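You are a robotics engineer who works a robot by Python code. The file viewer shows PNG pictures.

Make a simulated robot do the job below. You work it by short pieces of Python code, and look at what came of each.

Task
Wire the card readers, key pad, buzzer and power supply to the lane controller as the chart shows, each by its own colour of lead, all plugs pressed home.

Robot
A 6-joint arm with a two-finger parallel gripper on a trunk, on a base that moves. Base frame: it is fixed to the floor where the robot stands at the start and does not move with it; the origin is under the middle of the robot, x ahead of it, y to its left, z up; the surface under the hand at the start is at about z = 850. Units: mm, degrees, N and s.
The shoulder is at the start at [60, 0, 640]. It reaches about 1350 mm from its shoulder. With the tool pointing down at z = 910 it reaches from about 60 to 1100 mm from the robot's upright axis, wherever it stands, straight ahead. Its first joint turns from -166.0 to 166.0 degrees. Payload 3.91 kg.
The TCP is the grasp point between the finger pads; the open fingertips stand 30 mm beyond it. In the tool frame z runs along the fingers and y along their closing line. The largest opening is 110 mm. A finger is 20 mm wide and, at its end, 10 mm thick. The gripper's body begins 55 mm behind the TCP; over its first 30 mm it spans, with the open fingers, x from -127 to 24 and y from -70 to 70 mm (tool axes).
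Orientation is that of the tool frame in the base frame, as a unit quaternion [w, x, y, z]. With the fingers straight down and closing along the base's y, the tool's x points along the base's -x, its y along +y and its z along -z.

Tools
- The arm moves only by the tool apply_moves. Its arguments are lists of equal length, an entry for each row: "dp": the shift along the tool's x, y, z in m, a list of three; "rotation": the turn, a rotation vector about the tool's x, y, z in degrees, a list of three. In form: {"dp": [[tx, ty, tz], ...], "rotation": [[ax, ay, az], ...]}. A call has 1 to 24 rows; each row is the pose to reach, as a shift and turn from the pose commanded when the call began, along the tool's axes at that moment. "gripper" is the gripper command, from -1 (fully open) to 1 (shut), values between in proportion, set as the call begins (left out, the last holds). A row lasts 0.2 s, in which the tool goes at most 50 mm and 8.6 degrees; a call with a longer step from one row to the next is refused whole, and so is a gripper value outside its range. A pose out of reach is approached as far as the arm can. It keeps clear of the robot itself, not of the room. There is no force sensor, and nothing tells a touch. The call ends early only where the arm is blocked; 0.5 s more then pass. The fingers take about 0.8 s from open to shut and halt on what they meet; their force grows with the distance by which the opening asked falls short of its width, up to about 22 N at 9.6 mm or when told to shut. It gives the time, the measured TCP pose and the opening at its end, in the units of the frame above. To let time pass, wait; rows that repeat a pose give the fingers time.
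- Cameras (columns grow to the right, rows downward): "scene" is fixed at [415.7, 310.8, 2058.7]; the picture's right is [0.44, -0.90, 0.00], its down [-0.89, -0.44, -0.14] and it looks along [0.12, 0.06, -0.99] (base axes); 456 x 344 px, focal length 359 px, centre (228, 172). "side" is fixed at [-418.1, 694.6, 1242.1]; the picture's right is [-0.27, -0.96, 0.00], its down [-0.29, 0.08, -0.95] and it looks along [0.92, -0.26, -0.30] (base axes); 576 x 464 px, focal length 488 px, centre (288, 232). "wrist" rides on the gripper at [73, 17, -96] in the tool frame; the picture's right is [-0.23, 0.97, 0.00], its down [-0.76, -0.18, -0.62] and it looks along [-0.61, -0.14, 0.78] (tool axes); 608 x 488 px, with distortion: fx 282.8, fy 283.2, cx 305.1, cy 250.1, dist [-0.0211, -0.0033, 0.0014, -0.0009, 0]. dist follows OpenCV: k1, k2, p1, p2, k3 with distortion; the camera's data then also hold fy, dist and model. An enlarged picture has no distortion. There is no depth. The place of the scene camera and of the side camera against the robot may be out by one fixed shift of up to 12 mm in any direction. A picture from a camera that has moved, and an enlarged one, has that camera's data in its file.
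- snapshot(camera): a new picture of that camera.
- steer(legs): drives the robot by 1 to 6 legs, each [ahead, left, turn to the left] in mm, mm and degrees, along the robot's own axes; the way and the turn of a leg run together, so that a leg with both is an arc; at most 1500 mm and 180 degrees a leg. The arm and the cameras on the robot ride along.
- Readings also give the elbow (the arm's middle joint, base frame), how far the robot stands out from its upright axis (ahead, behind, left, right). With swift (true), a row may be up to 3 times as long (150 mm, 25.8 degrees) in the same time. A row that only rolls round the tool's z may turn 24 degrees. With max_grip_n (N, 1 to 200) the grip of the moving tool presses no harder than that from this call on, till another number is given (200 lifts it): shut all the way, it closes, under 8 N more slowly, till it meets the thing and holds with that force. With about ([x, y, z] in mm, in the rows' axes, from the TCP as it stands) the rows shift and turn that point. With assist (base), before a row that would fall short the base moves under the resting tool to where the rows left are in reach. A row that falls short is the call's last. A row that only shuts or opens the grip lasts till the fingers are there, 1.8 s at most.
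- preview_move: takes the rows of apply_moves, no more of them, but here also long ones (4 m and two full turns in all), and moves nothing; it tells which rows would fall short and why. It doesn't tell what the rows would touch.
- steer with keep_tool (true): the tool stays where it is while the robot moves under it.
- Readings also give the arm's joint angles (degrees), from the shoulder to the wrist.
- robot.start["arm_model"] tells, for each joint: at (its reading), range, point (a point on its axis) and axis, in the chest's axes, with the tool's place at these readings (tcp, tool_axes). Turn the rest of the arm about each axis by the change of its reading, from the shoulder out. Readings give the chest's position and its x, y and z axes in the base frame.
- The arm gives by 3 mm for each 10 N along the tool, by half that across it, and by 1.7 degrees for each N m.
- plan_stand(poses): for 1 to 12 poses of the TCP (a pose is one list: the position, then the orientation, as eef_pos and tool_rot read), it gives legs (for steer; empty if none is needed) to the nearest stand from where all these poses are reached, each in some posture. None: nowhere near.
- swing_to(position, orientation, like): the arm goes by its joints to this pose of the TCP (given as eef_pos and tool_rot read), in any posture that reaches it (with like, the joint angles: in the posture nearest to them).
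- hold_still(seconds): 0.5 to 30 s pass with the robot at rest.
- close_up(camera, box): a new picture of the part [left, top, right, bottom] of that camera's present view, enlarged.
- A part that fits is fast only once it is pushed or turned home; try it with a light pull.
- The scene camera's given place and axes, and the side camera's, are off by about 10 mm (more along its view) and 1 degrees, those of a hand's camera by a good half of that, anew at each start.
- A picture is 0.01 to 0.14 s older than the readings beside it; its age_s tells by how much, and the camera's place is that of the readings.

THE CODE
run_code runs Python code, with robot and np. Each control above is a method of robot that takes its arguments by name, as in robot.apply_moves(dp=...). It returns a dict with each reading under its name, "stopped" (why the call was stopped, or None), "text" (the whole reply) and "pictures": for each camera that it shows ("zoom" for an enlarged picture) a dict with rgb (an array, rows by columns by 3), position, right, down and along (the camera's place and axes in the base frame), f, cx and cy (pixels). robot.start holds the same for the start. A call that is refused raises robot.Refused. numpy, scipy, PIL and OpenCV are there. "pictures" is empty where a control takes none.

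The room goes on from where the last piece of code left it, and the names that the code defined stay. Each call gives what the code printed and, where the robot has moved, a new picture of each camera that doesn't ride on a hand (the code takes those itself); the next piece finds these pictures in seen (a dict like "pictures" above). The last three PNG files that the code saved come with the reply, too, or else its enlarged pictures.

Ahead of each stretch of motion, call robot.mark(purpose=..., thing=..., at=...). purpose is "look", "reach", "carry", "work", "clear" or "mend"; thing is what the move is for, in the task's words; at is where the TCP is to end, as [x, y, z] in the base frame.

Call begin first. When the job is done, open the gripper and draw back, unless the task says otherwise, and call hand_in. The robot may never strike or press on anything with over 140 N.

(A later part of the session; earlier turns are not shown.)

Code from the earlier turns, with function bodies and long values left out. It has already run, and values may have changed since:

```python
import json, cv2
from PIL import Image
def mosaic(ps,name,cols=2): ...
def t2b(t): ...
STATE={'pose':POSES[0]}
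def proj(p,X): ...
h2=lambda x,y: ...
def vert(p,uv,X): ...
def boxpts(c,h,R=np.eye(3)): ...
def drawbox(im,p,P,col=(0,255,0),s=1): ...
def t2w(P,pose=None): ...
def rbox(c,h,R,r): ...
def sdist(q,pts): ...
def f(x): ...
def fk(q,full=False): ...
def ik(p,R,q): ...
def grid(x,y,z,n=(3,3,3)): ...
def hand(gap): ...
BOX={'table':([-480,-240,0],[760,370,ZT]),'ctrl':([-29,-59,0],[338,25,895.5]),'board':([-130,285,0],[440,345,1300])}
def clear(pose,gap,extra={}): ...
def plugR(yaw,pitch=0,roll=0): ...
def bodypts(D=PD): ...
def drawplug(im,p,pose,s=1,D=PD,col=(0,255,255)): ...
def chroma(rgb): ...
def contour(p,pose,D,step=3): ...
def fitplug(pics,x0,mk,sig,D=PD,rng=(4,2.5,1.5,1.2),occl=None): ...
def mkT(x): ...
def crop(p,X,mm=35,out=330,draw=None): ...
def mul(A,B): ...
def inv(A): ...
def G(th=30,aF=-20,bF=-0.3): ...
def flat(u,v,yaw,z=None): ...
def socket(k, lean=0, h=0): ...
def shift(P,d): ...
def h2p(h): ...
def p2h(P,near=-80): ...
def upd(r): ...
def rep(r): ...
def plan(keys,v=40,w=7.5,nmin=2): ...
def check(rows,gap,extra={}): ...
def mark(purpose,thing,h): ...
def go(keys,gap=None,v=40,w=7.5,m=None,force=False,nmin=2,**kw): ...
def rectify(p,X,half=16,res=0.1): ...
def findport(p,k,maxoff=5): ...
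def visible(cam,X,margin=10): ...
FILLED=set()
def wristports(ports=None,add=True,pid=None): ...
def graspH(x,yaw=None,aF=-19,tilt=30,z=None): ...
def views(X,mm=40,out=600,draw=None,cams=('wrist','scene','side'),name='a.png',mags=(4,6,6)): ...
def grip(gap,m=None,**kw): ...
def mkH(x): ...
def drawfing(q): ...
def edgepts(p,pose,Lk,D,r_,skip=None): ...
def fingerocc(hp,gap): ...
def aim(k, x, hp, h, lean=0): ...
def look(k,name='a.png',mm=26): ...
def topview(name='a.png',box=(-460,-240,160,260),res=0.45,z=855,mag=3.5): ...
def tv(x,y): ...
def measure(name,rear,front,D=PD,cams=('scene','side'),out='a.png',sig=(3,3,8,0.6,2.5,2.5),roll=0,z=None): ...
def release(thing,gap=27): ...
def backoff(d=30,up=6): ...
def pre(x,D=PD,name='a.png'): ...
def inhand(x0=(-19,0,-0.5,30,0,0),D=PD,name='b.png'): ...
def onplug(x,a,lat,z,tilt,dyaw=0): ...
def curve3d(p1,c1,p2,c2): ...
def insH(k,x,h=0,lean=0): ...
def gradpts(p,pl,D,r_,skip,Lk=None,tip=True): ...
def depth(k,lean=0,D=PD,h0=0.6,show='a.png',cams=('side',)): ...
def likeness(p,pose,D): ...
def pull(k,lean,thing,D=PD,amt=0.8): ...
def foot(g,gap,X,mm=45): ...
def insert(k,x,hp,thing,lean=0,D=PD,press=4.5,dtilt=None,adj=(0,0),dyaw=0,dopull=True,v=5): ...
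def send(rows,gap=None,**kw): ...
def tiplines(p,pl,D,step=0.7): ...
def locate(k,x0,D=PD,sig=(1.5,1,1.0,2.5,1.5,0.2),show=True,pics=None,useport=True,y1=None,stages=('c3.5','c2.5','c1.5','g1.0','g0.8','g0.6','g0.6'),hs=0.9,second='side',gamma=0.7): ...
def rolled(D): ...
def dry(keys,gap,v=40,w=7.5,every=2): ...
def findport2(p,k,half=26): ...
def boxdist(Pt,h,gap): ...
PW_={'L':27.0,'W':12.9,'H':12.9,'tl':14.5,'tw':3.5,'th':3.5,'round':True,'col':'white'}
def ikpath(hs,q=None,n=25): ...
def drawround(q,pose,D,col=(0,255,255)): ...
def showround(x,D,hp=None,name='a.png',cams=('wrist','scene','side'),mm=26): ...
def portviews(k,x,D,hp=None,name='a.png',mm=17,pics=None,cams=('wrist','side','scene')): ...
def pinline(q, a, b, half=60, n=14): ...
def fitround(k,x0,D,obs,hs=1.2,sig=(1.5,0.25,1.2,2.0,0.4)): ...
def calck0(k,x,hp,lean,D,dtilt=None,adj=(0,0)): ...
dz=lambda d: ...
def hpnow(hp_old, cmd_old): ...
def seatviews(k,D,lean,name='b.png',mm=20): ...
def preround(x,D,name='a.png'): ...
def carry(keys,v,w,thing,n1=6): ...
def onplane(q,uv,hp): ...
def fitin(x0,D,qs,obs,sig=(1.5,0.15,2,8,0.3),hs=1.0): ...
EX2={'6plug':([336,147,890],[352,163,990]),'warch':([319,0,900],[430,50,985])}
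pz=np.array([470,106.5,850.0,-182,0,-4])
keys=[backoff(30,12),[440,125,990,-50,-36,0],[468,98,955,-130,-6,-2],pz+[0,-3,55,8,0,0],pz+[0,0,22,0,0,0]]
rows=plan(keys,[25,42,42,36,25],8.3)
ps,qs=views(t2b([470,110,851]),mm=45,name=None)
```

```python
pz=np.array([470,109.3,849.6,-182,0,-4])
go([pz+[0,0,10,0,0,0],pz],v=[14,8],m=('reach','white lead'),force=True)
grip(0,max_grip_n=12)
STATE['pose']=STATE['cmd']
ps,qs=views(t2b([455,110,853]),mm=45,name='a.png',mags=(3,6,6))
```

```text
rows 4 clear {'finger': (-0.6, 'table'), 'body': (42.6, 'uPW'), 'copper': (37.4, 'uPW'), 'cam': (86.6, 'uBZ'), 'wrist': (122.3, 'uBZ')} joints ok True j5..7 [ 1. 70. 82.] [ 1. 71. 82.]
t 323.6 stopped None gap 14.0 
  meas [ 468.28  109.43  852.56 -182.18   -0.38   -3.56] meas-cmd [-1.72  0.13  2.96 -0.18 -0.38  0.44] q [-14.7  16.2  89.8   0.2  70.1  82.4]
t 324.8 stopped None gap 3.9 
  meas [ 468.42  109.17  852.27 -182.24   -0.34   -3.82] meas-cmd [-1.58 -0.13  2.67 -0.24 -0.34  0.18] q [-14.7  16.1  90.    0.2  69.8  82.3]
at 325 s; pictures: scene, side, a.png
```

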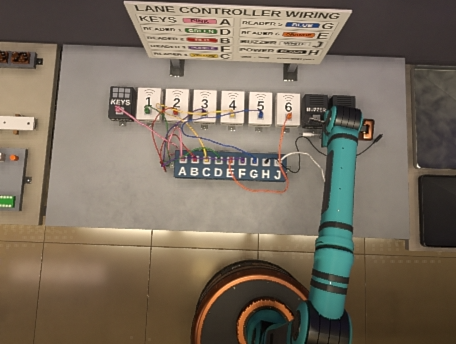

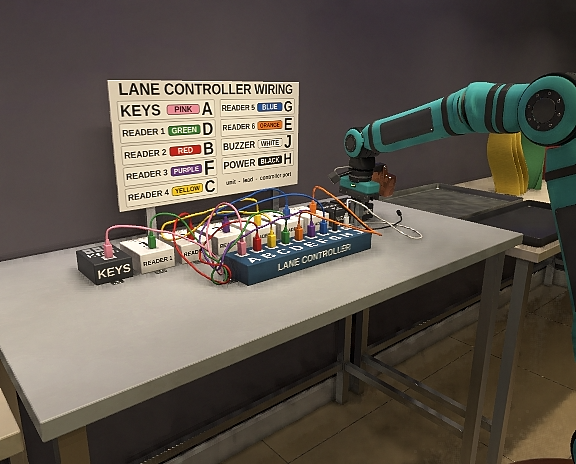

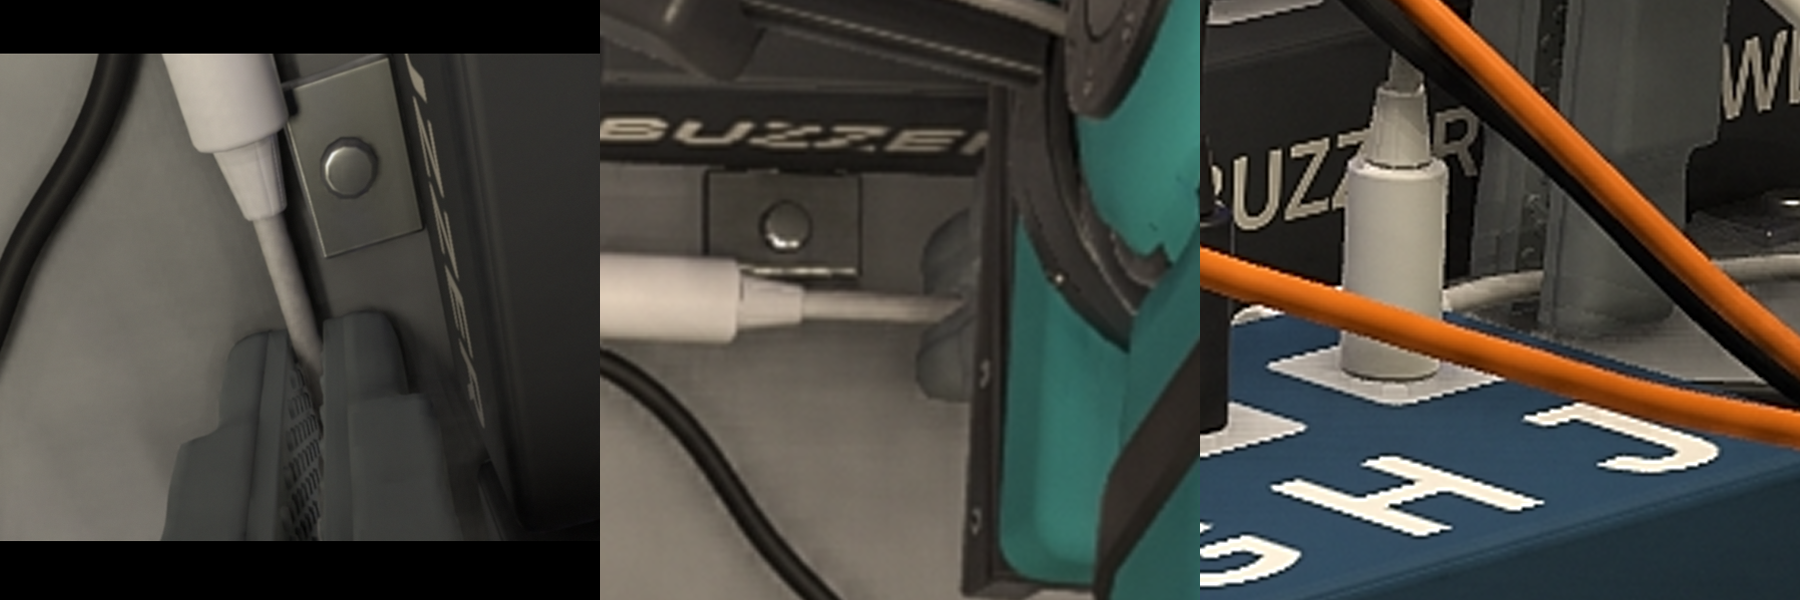

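```python
go([[486,99,852,-187,0,-2],[522,62,851.5,-200,0,0]],v=[16,20],m=('carry','white lead'),force=True)
STATE['pose']=STATE['cmd']
ps,qs=views(t2b([485,76,855]),mm=50,name='a.png',mags=(3,6,6))
topview('b.png',[330,-120,760,200],0.4,z=853)
```

```text
rows 5 clear {'finger': (1.5, 'table'), 'body': (42.5, 'uPW'), 'copper': (38.7, 'uPW'), 'cam': (87.2, 'uBZ'), 'wrist': (124.3, 'uBZ')} joints ok True j5..7 [ 0. 71. 84.] [ 0. 73. 95.]
t 326.4 stopped None gap 3.9 
  meas [ 521.58   60.32  853.7  -199.97   -0.32    0.17] meas-cmd [-0.42 -1.68  2.2   0.03 -0.32  0.17] q [-10.1  14.2  92.3  -0.3  73.4  95.7]
at 326 s; pictures: scene, side, a.png, b.png
```

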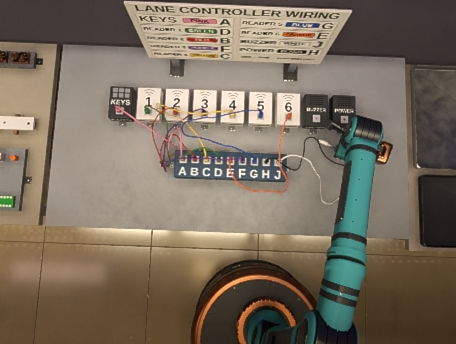

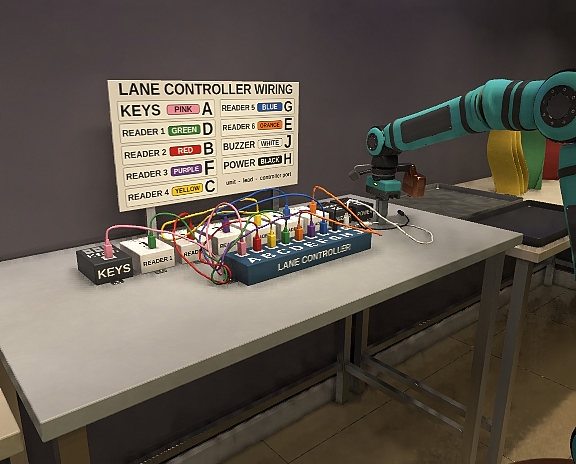

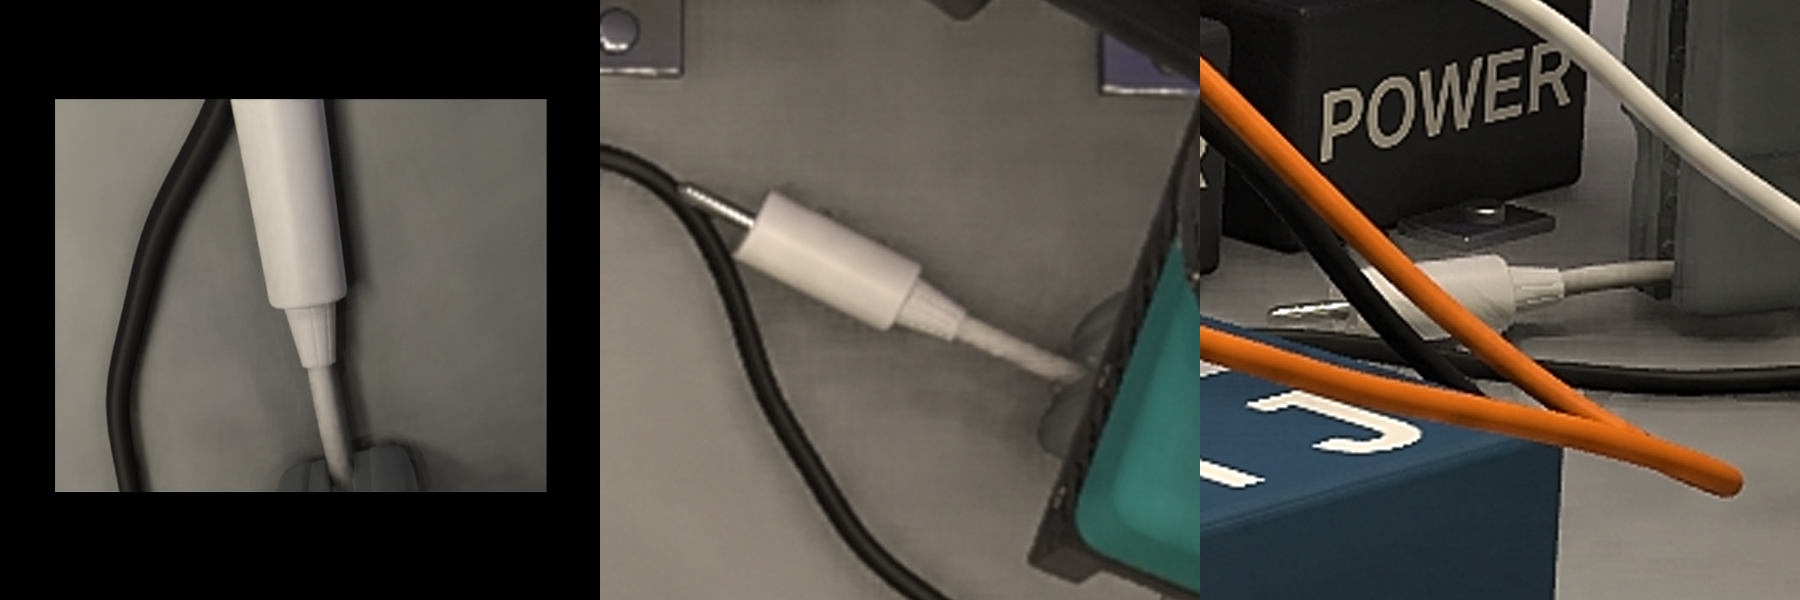

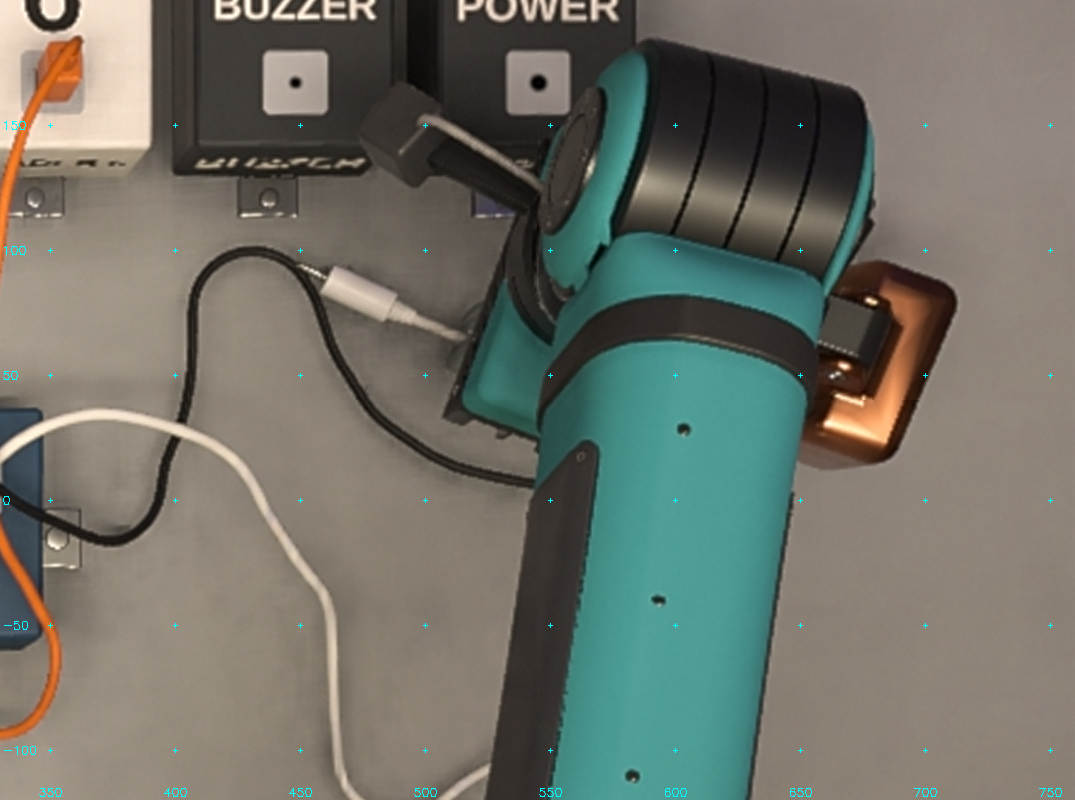

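```python
go([[547,60,851.0,-199,0,0]],v=16,m=('carry','white lead'),force=True)
STATE['pose']=STATE['cmd']
ps,qs=views(t2b([505,76,855]),mm=50,name='a.png',mags=(2.5,6,6))
topview('b.png',[330,-120,760,200],0.4,z=853)
```

```text
rows 3 clear {'finger': (2.0, 'table'), 'body': (42.1, 'uPW'), 'copper': (75.9, 'table'), 'cam': (87.5, 'uBZ'), 'wrist': (132.2, 'uPW')} joints ok True j5..7 [ 0. 73. 93.] [ 0. 73. 95.]
t 327.5 stopped None gap 3.9 
  meas [ 546.95   59.87  853.5  -199.24   -0.23    0.25] meas-cmd [-0.05 -0.13  2.5  -0.24 -0.23  0.25] q [-8.2 14.7 91.6 -0.3 73.6 93. ]
at 328 s; pictures: scene, side, a.png, b.png
```

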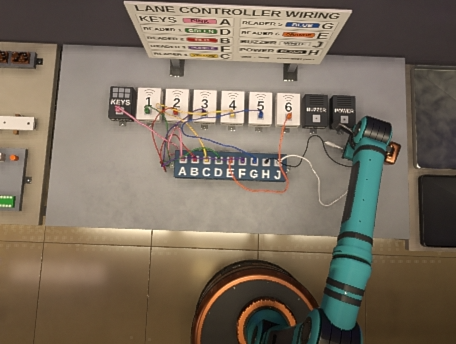

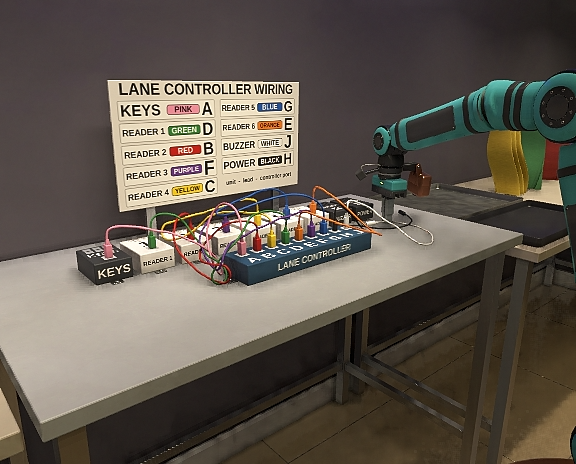

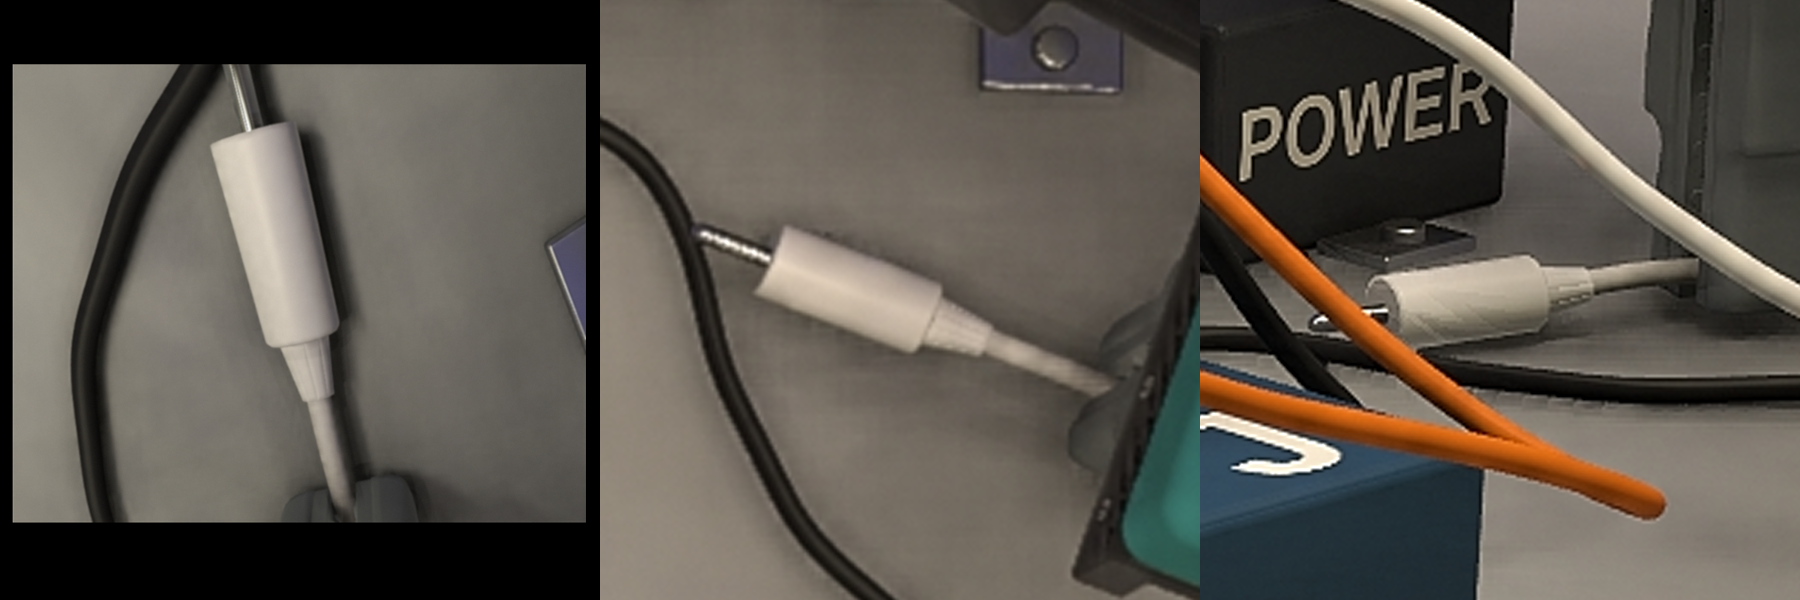

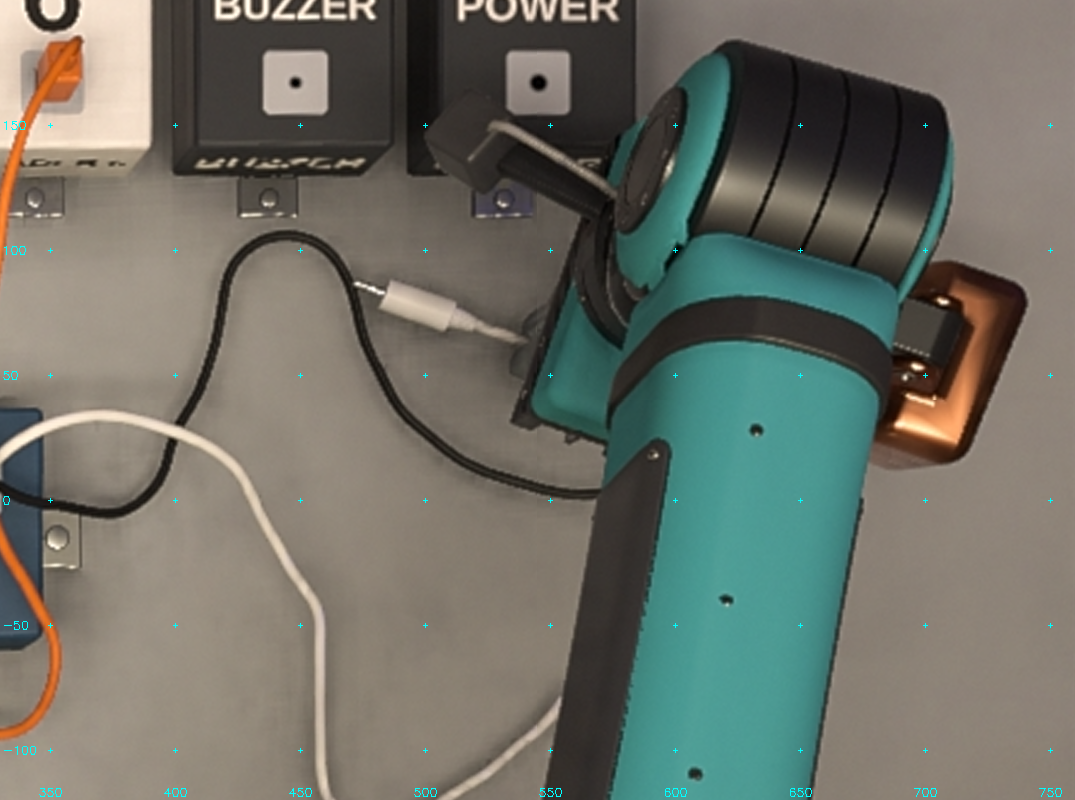

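```python
mark('clear','white lead',p2h(STATE['cmd'],-150)); grip(23,max_grip_n=200)
x0=np.array([484,82,160.5-360,855.5,0,0])
STATE['pose']=STATE['cmd']; X=t2w([-8,0,0],mkT(x0)); ps,qs=views(X,mm=34,name=None,mags=(3,6,6))
for i in (0,1):
    y,n,e=fitplug(ps[i:i+1],x0,mkT,[3,3,5,.05,0.5,0.01],PW_); print(np.round(y,2),n,round(e,2)); drawround(qs[i],mkT(y),PW_)
drawround(qs[2],mkT(y),PW_)
mosaic(qs,'a.png',3)
```

```text
t 328.4 stopped None gap 22.9 
  meas [ 546.07   59.62  854.1  -199.24   -0.23    0.25] meas-cmd [-0.93 -0.38  3.1  -0.24 -0.23  0.25] q [-8.2 14.7 91.5 -0.3 73.8 93.1]
[ 483.38   80.79 -204.61  855.5     0.     -0.  ] [8] 0.3
[ 484.    82.  -199.5  855.5    0.     0. ] [0] 0.0
at 329 s; pictures: scene, side, a.png
```

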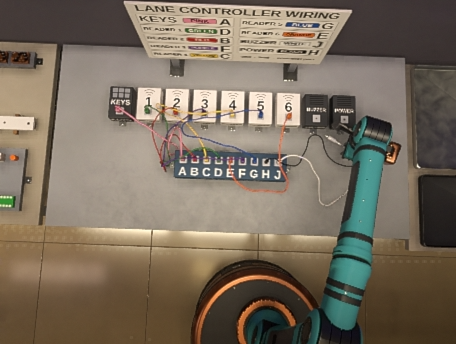

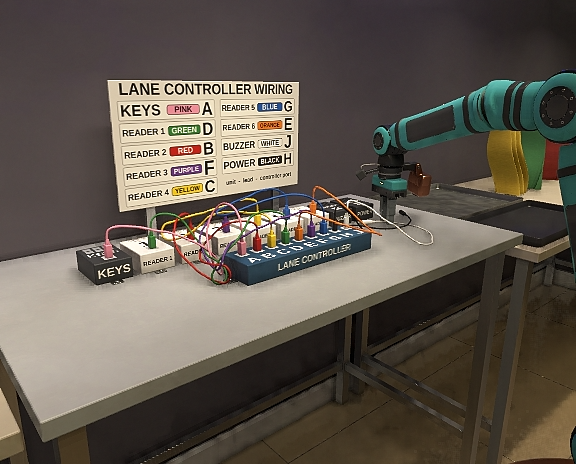

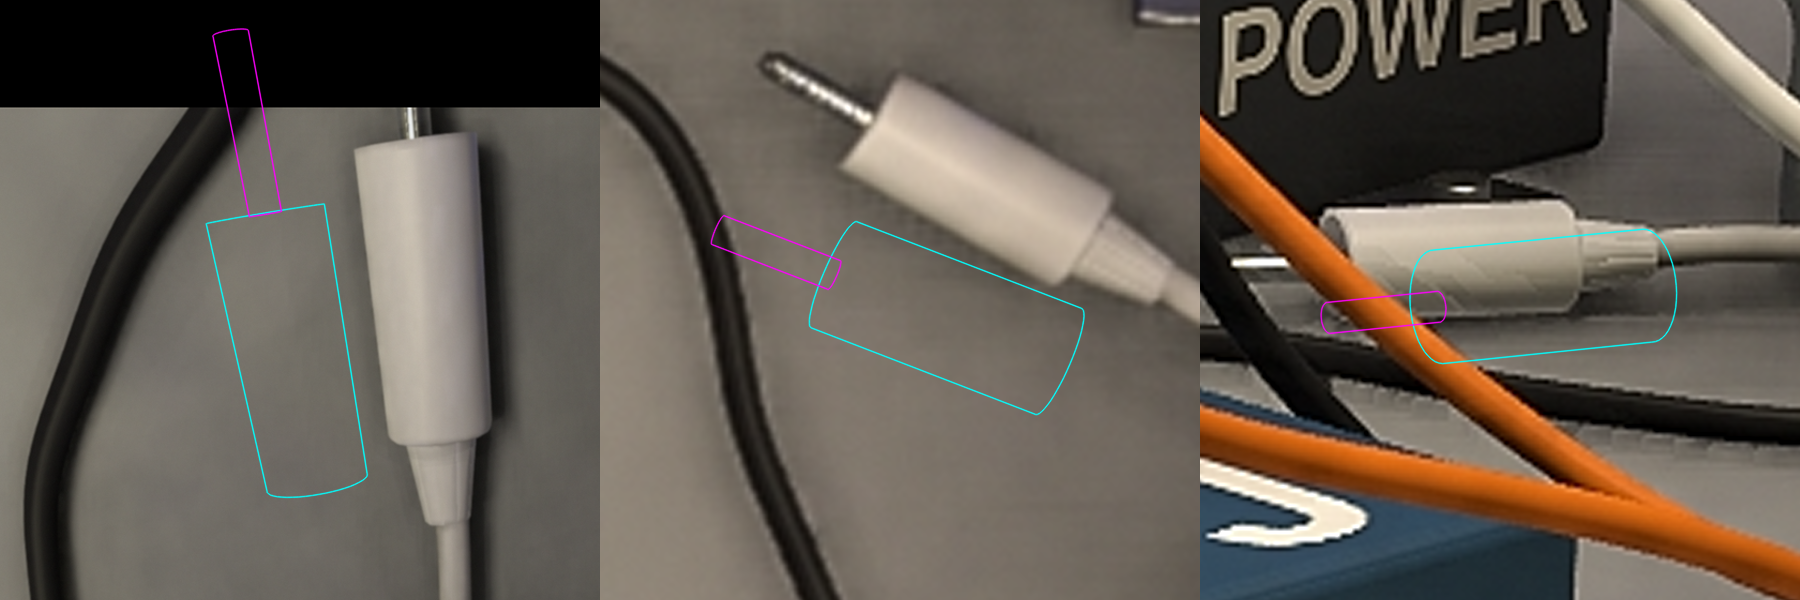

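```python
STATE['pose']=STATE['cmd']; X=t2b([520,80,855]); ps,qs=views(X,mm=48,name='a.png',mags=(2.2,6,6))
topview('b.png',[430,-20,640,160],0.25,z=855.5)
r=robot.snapshot(camera='wrist'); Image.fromarray(r['pictures']['wrist']['rgb']).resize((1216,976),Image.BICUBIC).save('c.png')
```

```text
at 329 s; pictures: a.png, b.png, c.png
```

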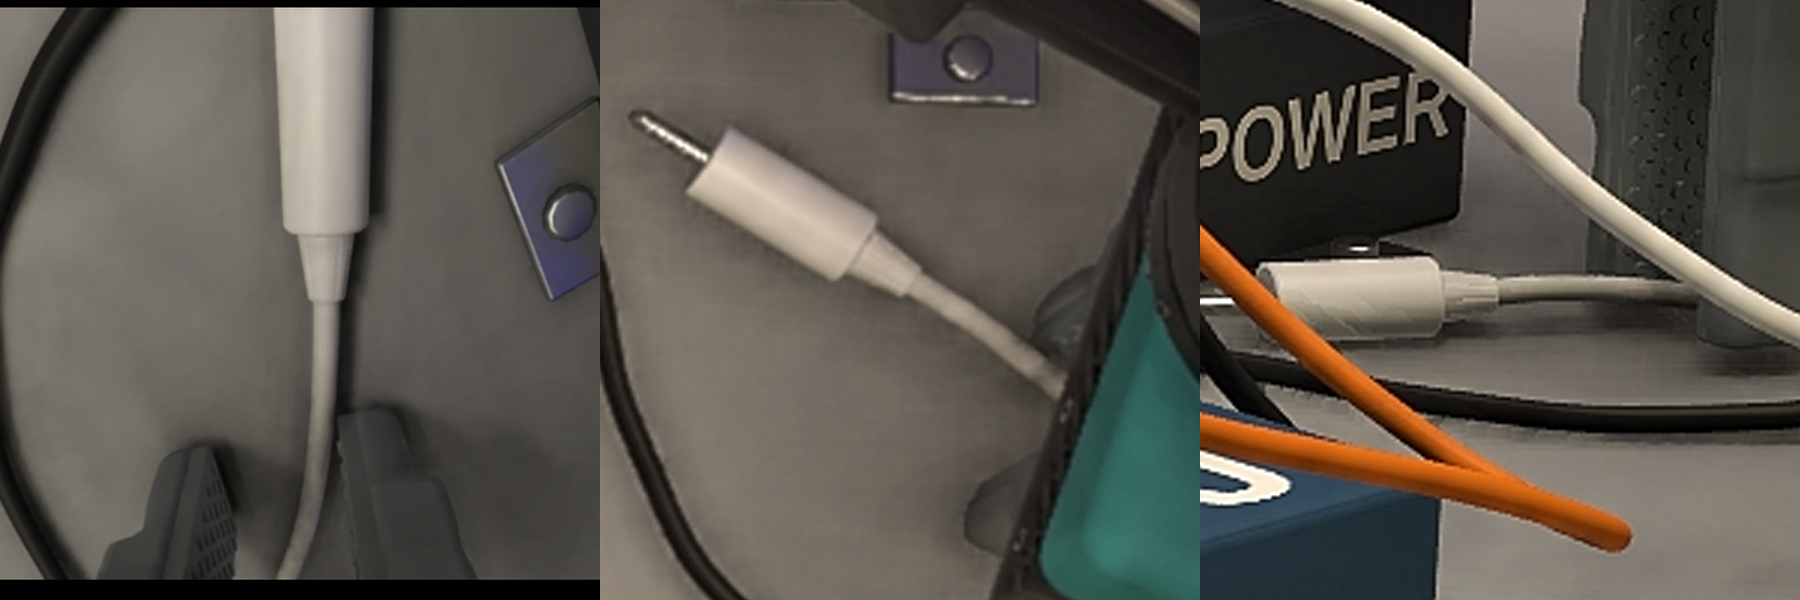

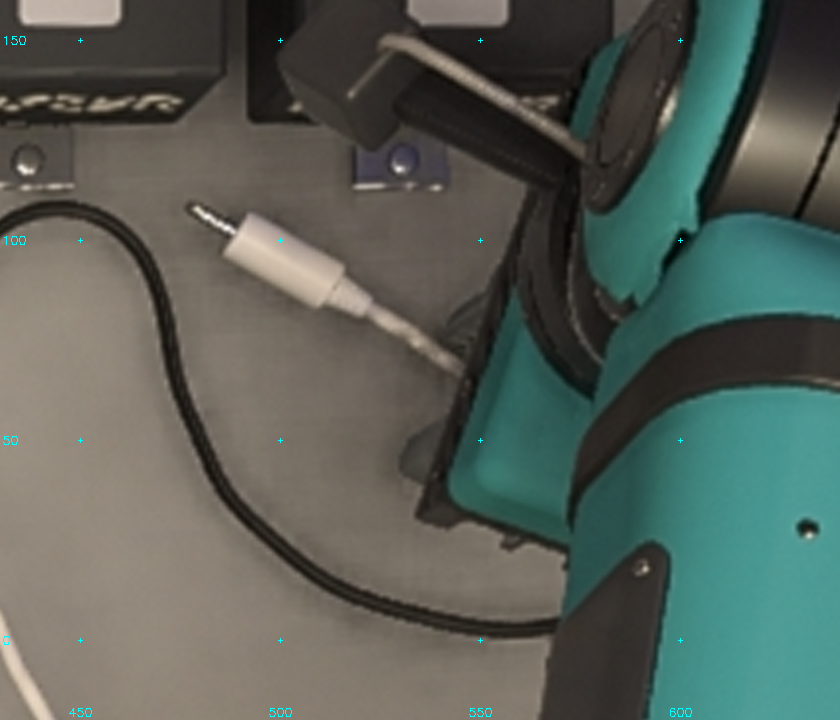

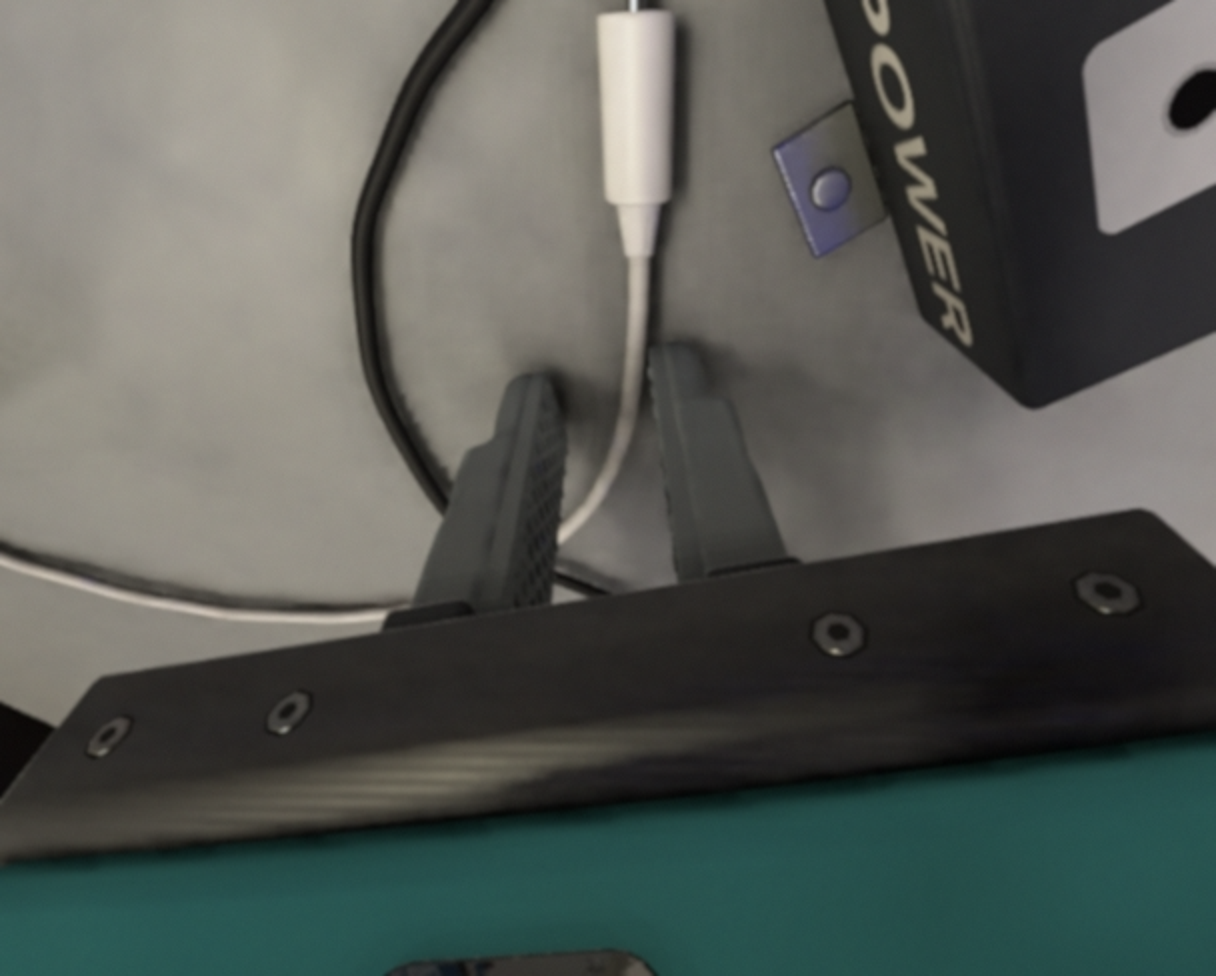

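```python
xw=np.array([488.5,101.0,150.9-360,855.5,0,0])
k1=onplug(xw,-39,0,854.5,14)
go([k1],v=18,w=6,m=('reach','white plug'))
STATE['pose']=STATE['cmd']; X=t2w([-14,0,0],mkT(xw)); ps,qs=views(X,mm=34,name=None,mags=(3,6,6))
for q in qs: drawround(q,mkT(xw),PW_)
mosaic(qs,'a.png',3)
```

```text
rows 4 clear {'finger': (2.2, 'table'), 'body': (43.1, 'uPW'), 'copper': (47.9, 'table'), 'cam': (91.2, 'uBZ'), 'wrist': (131.6, 'uPW')} joints ok True j5..7 [ 3. 71. 93.] [15. 73. 96.]
t 330.2 stopped None gap 22.9 
  meas [ 522.56   80.99  857.17 -209.24   13.82   -0.09] meas-cmd [-0.02 -1.04  2.67 -0.14 -0.18 -0.09] q [-6.2 14.9 91.6 14.3 71.1 96.5]
at 330 s; pictures: scene, side, a.png
```

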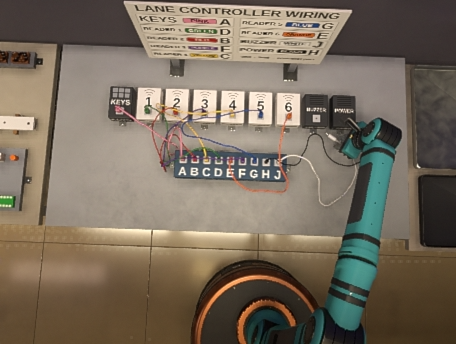

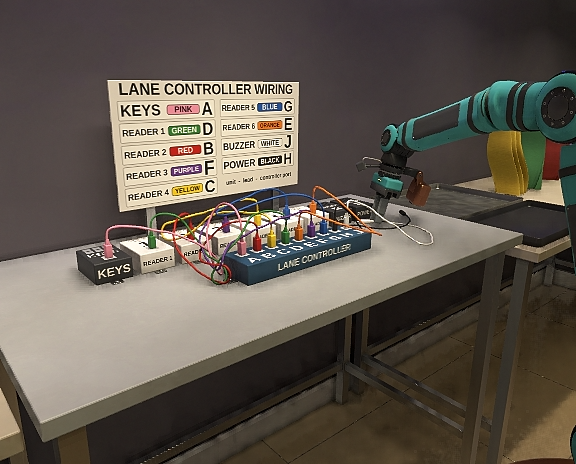

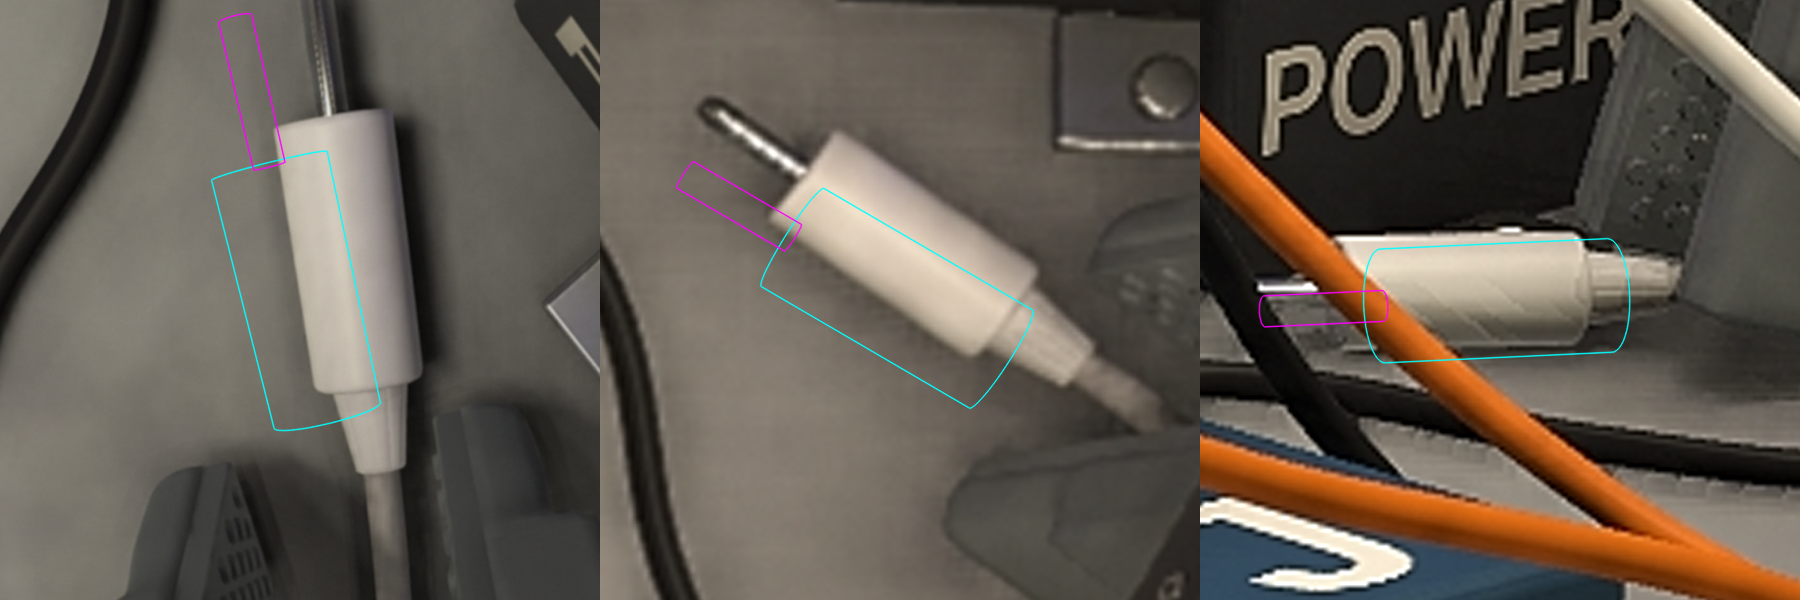

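```python
xw=np.array([489.3,107.8,146.5-360,855.5,0,0])
k1=onplug(xw,-33,1.6,853.5,18); k2=onplug(xw,-16,2.0,850.9,22)
go([k1,k2],v=12,w=6,m=('reach','white plug'),force=True)
STATE['pose']=STATE['cmd']; X=t2w([-14,0,0],mkT(xw)); ps,qs=views(X,mm=34,name=None,mags=(3,6,6))
for q in qs: drawround(q,mkT(xw),PW_)
mosaic(qs,'a.png',3)
```

```text
rows 4 clear {'finger': (-1.8, 'table'), 'body': (30.3, 'uPW'), 'copper': (24.7, 'table'), 'cam': (105.7, 'uPW'), 'wrist': (120.7, 'uPW')} joints ok True j5..7 [16. 68. 97.] [23. 70. 98.]
t 331.5 stopped None gap 22.9 
  meas [ 500.95   96.76  854.61 -213.66   21.64    0.33] meas-cmd [-0.59 -0.54  3.71 -0.16 -0.36  0.33] q [-5.9 14.9 93.1 22.7 67.8 97. ]
at 332 s; pictures: scene, side, a.png
```

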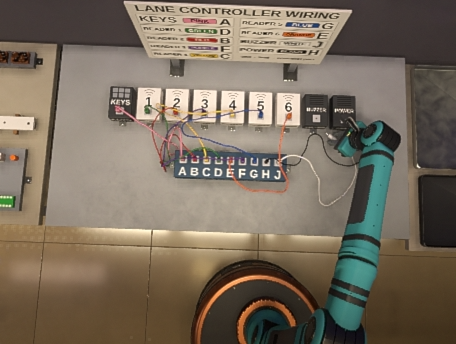

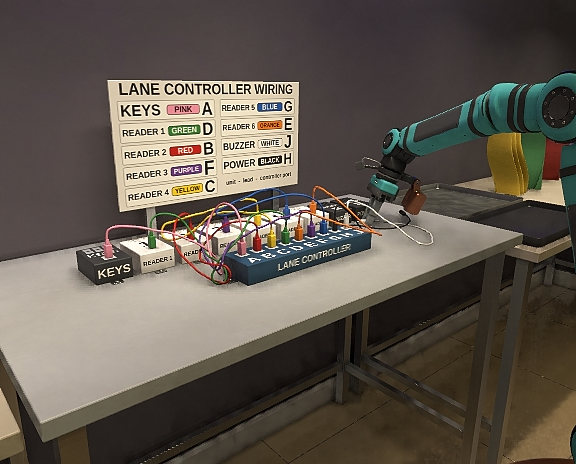

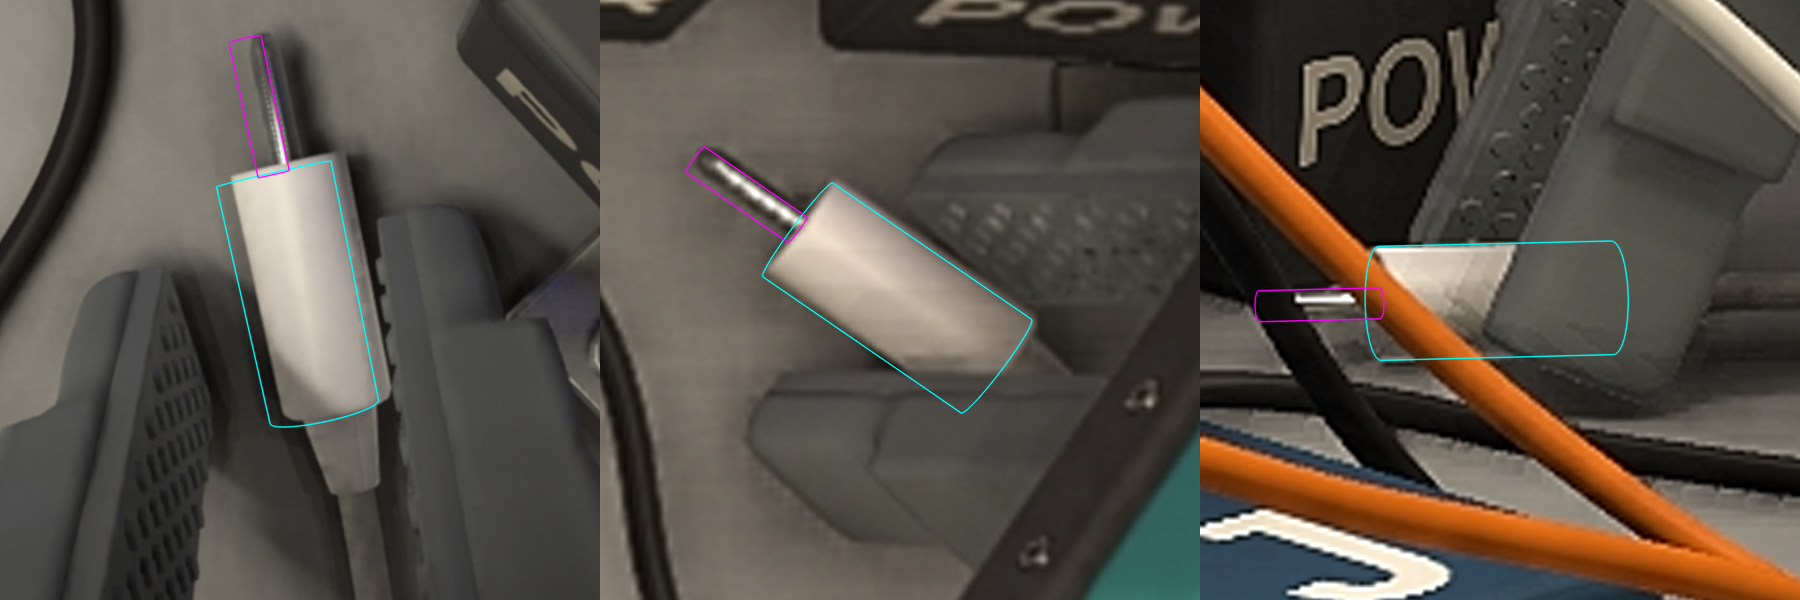

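```python
grip(0)
INH=np.array([-16.3,0,2.0,22,0,0])
showround(INH,PW_,name='a.png')
```

```text
t 332.1 stopped None gap 12.0 
  meas [ 501.12   96.9   854.61 -213.66   21.64    0.33] meas-cmd [-0.42 -0.4   3.71 -0.16 -0.36  0.33] q [-5.8 14.9 93.1 22.7 67.8 97. ]
at 332 s; pictures: scene, side, a.png
```

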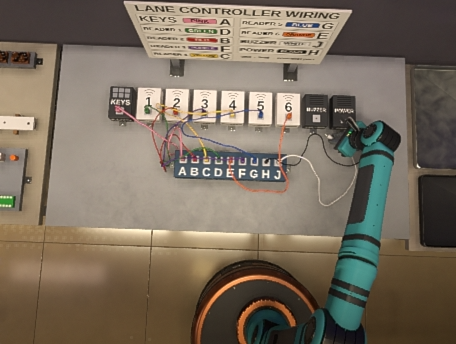

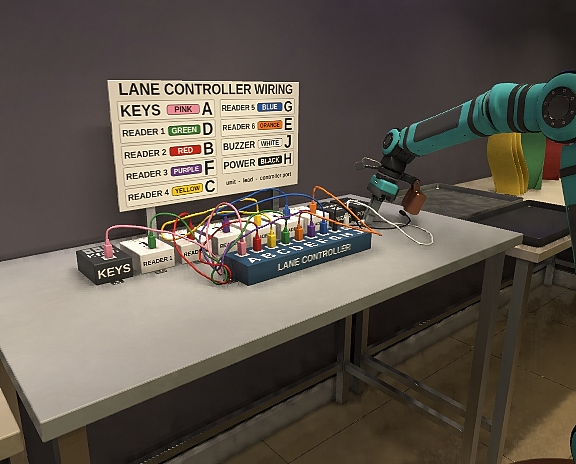

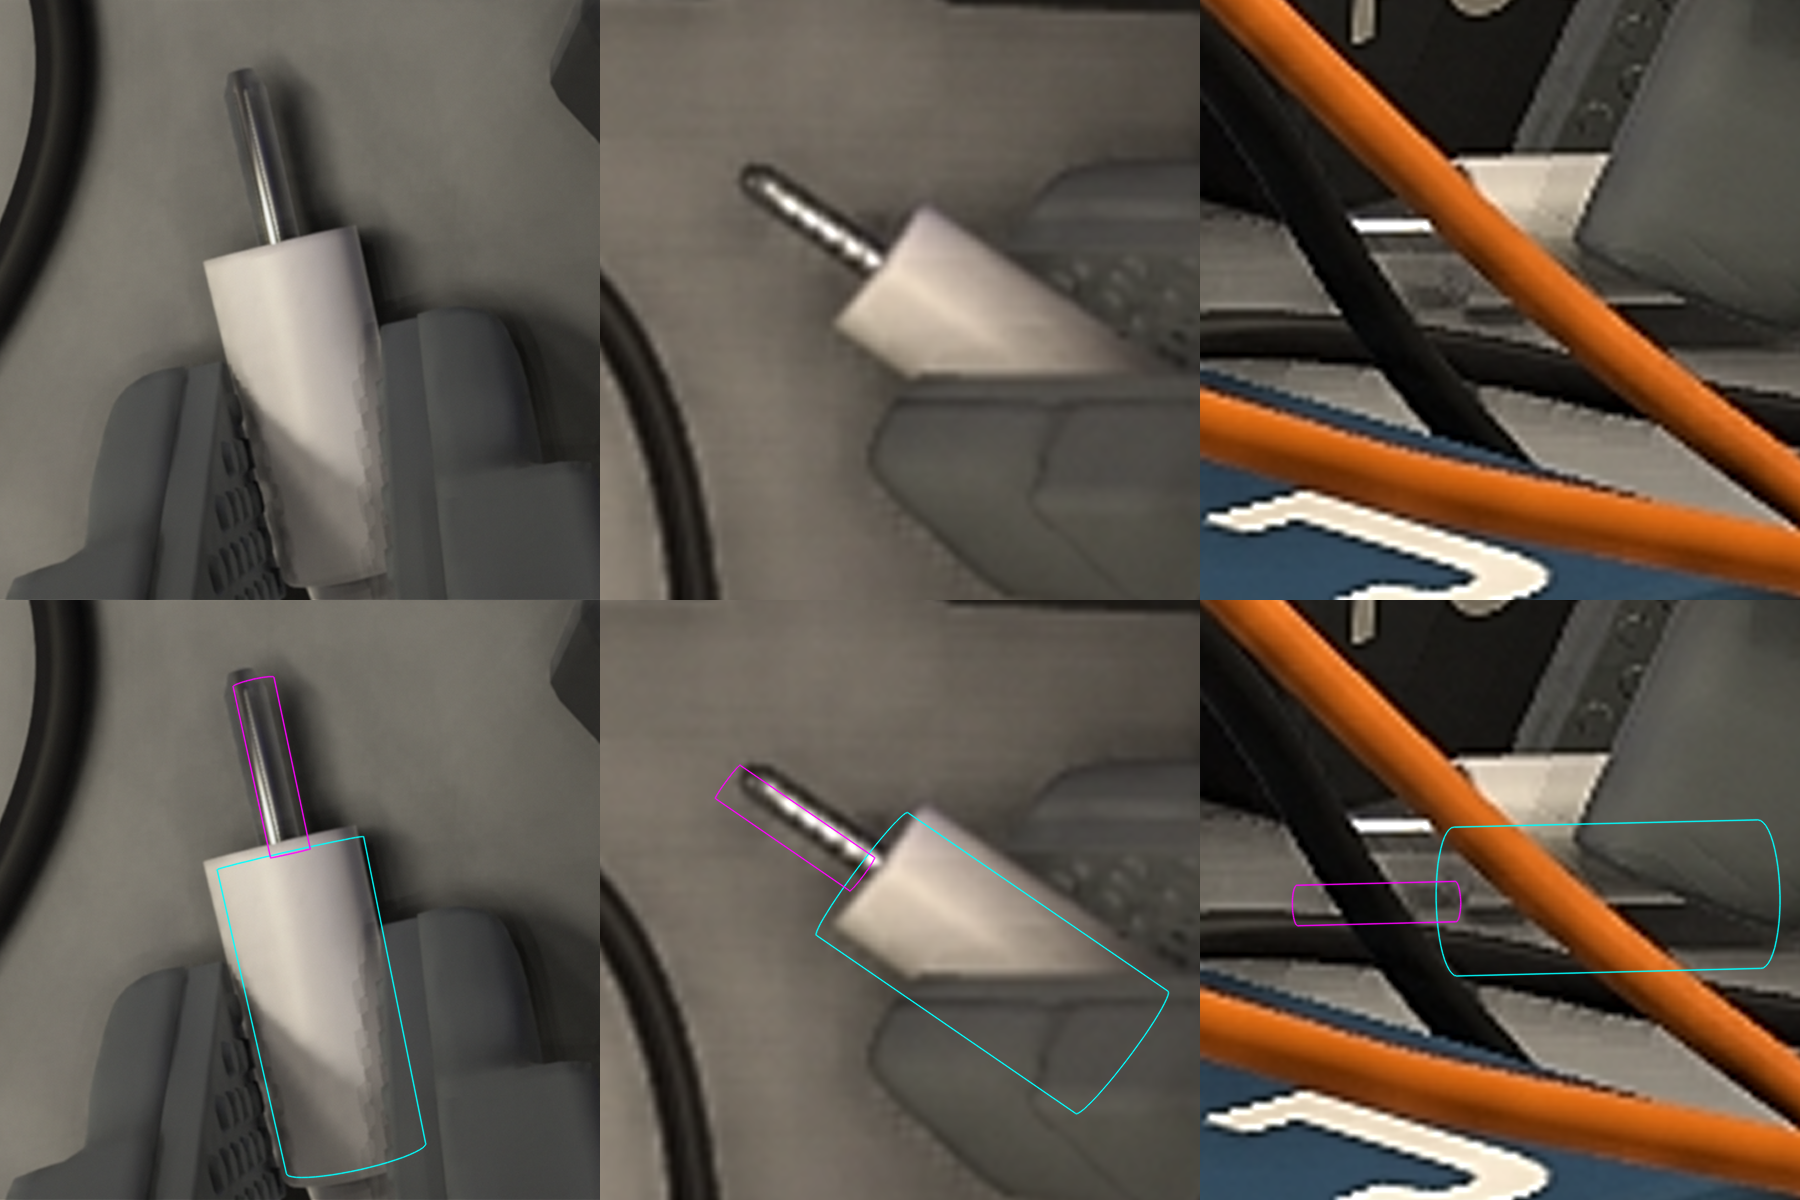

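```python
INH=np.array([-16.0,0,-2.0,22,0,0]); lean=-70
hv=insH('BZ',INH,23,lean)+[0.8,0.8,-0.3,0,0,0]; print(hv)
h0=p2h(STATE['cmd'],-150); print(h0)
keys=[h0+[2,-3,30,0,-1,0],[497,100,925,-185,8,0],[480,118,958,-130,-20,0],[455,142,962,-85,-52,0],hv+[0,0,10,0,0,0],hv]
dry(keys,12,v=[20,35,40,40,25,12],w=7.5,every=1)
print(clear(h2p(insH('BZ',INH,-5,lean)),12,EX2))
```

```text
[438.013 157.485 932.602 -70.    -68.      0.   ]
[ 501.538   97.301  850.9   -213.5     22.       0.   ]
0 [ 502.   96.  861. -214.   22.    0.] [-6. 15. 92. 23. 69. 97.] ('finger', (8.7, 'table'))
1 [ 504.   94.  881. -214.   21.    0.] [-6. 15. 91. 22. 70. 98.] ('finger', (16.7, 'uPW'))
2 [ 502.   95.  900. -208.   18.    0.] [-7. 15. 87. 18. 75. 95.] ('finger', (18.1, 'uPW'))
3 [ 501.   97.  909. -201.   15.    0.] [-8. 16. 85. 15. 78. 91.] ('finger', (23.1, 'uPW'))
4 [ 499.   98.  917. -194.   12.    0.] [-9. 17. 83. 12. 81. 86.] ('finger', (27.5, 'uPW'))
5 [ 498.   99.  923. -188.    9.    0.] [-10.  17.  81.   9.  83.  81.] ('finger', (31.2, 'uPW'))
6 [ 496.  101.  929. -181.    6.    0.] [-11.  17.  80.   6.  84.  77.] ('finger', (35.8, 'uPW'))
7 [ 494.  103.  934. -174.    3.    0.] [-12.  17.  80.   3.  84.  72.] ('finger', (40.8, 'uPW'))
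8 [ 492.  105.  939. -168.   -0.    0.] [-13.  17.  80.  -0.  83.  66.] ('finger', (45.9, 'uPW'))
9 [ 491.  107.  944. -161.   -3.    0.] [-14.  16.  80.  -3.  82.  61.] ('finger', (50.6, 'uBZ'))
10 [ 489.  109.  948. -155.   -7.   -0.] [-15.  16.  81.  -5.  80.  56.] ('finger', (54.1, 'uBZ'))
11 [ 487.  111.  952. -148.  -10.    0.] [-16.  15.  82.  -8.  77.  51.] ('finger', (57.0, 'uBZ'))
12 [ 484.  113.  955. -142.  -13.    0.] [-16.  14.  83.  -9.  74.  46.] ('finger', (59.2, 'uBZ'))
13 [ 482.  116.  957. -136.  -17.    0.] [-17.  12.  85. -11.  69.  41.] ('finger', (60.6, 'uBZ'))
14 [ 480.  118.  958. -129.  -20.    0.] [-17.  11.  88. -12.  64.  36.] ('finger', (61.2, 'uBZ'))
15 [ 477.  121.  959. -123.  -24.    0.] [-17.   9.  90. -12.  59.  30.] ('finger', (61.3, 'uBZ'))
16 [ 474.  124.  960. -117.  -28.    0.] [-17.   8.  92. -11.  53.  24.] ('finger', (61.4, 'uBZ'))
17 [ 471.  126.  960. -111.  -32.    0.] [-17.   7.  95.  -9.  47.  18.] ('finger', (61.4, 'uBZ'))
18 [ 468.  130.  961. -105.  -36.    0.] [-16.   5.  97.  -6.  41.  10.] ('finger', (61.2, 'uBZ'))
19 [465. 133. 961. -99. -41.   0.] [-15.   4. 100.   1.  35.  -1.] ('finger', (61.0, 'uBZ'))
20 [461. 136. 962. -93. -45.   0.] [-14.   4. 102.  10.  30. -14.] ('finger', (60.7, 'uBZ'))
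21 [457. 140. 962. -88. -50.   0.] [-13.   3. 104.  25.  26. -32.] ('finger', (60.4, 'uBZ'))
22 [453. 144. 961. -82. -55.  -0.] [-11.   3. 105.  44.  25. -54.] ('finger', (59.2, 'uBZ'))
23 [447. 149. 958. -77. -60.  -0.] [-10.   4. 107.  64.  26. -76.] ('finger', (55.0, 'uBZ'))
24 [441. 155. 951. -72. -65.   0.] [ -9.   5. 109.  81.  31. -95.] ('finger', (48.0, 'uBZ'))
25 [438. 157. 938. -70. -68.   0.] [  -8.    6.  110.   89.   34. -105.] ('finger', (34.6, 'uBZ'))
26 [438. 157. 933. -70. -68.   0.] [  -8.    6.  110.   90.   34. -106.] ('finger', (29.3, 'uBZ'))
{'finger': (1.6, 'uBZ'), 'body': (-13.1, 'warch'), 'copper': (52.4, 'warch'), 'cam': (20.7, 'table'), 'wrist': (27.6, 'warch')}
at 332 s; pictures: none, as the robot has not moved
```

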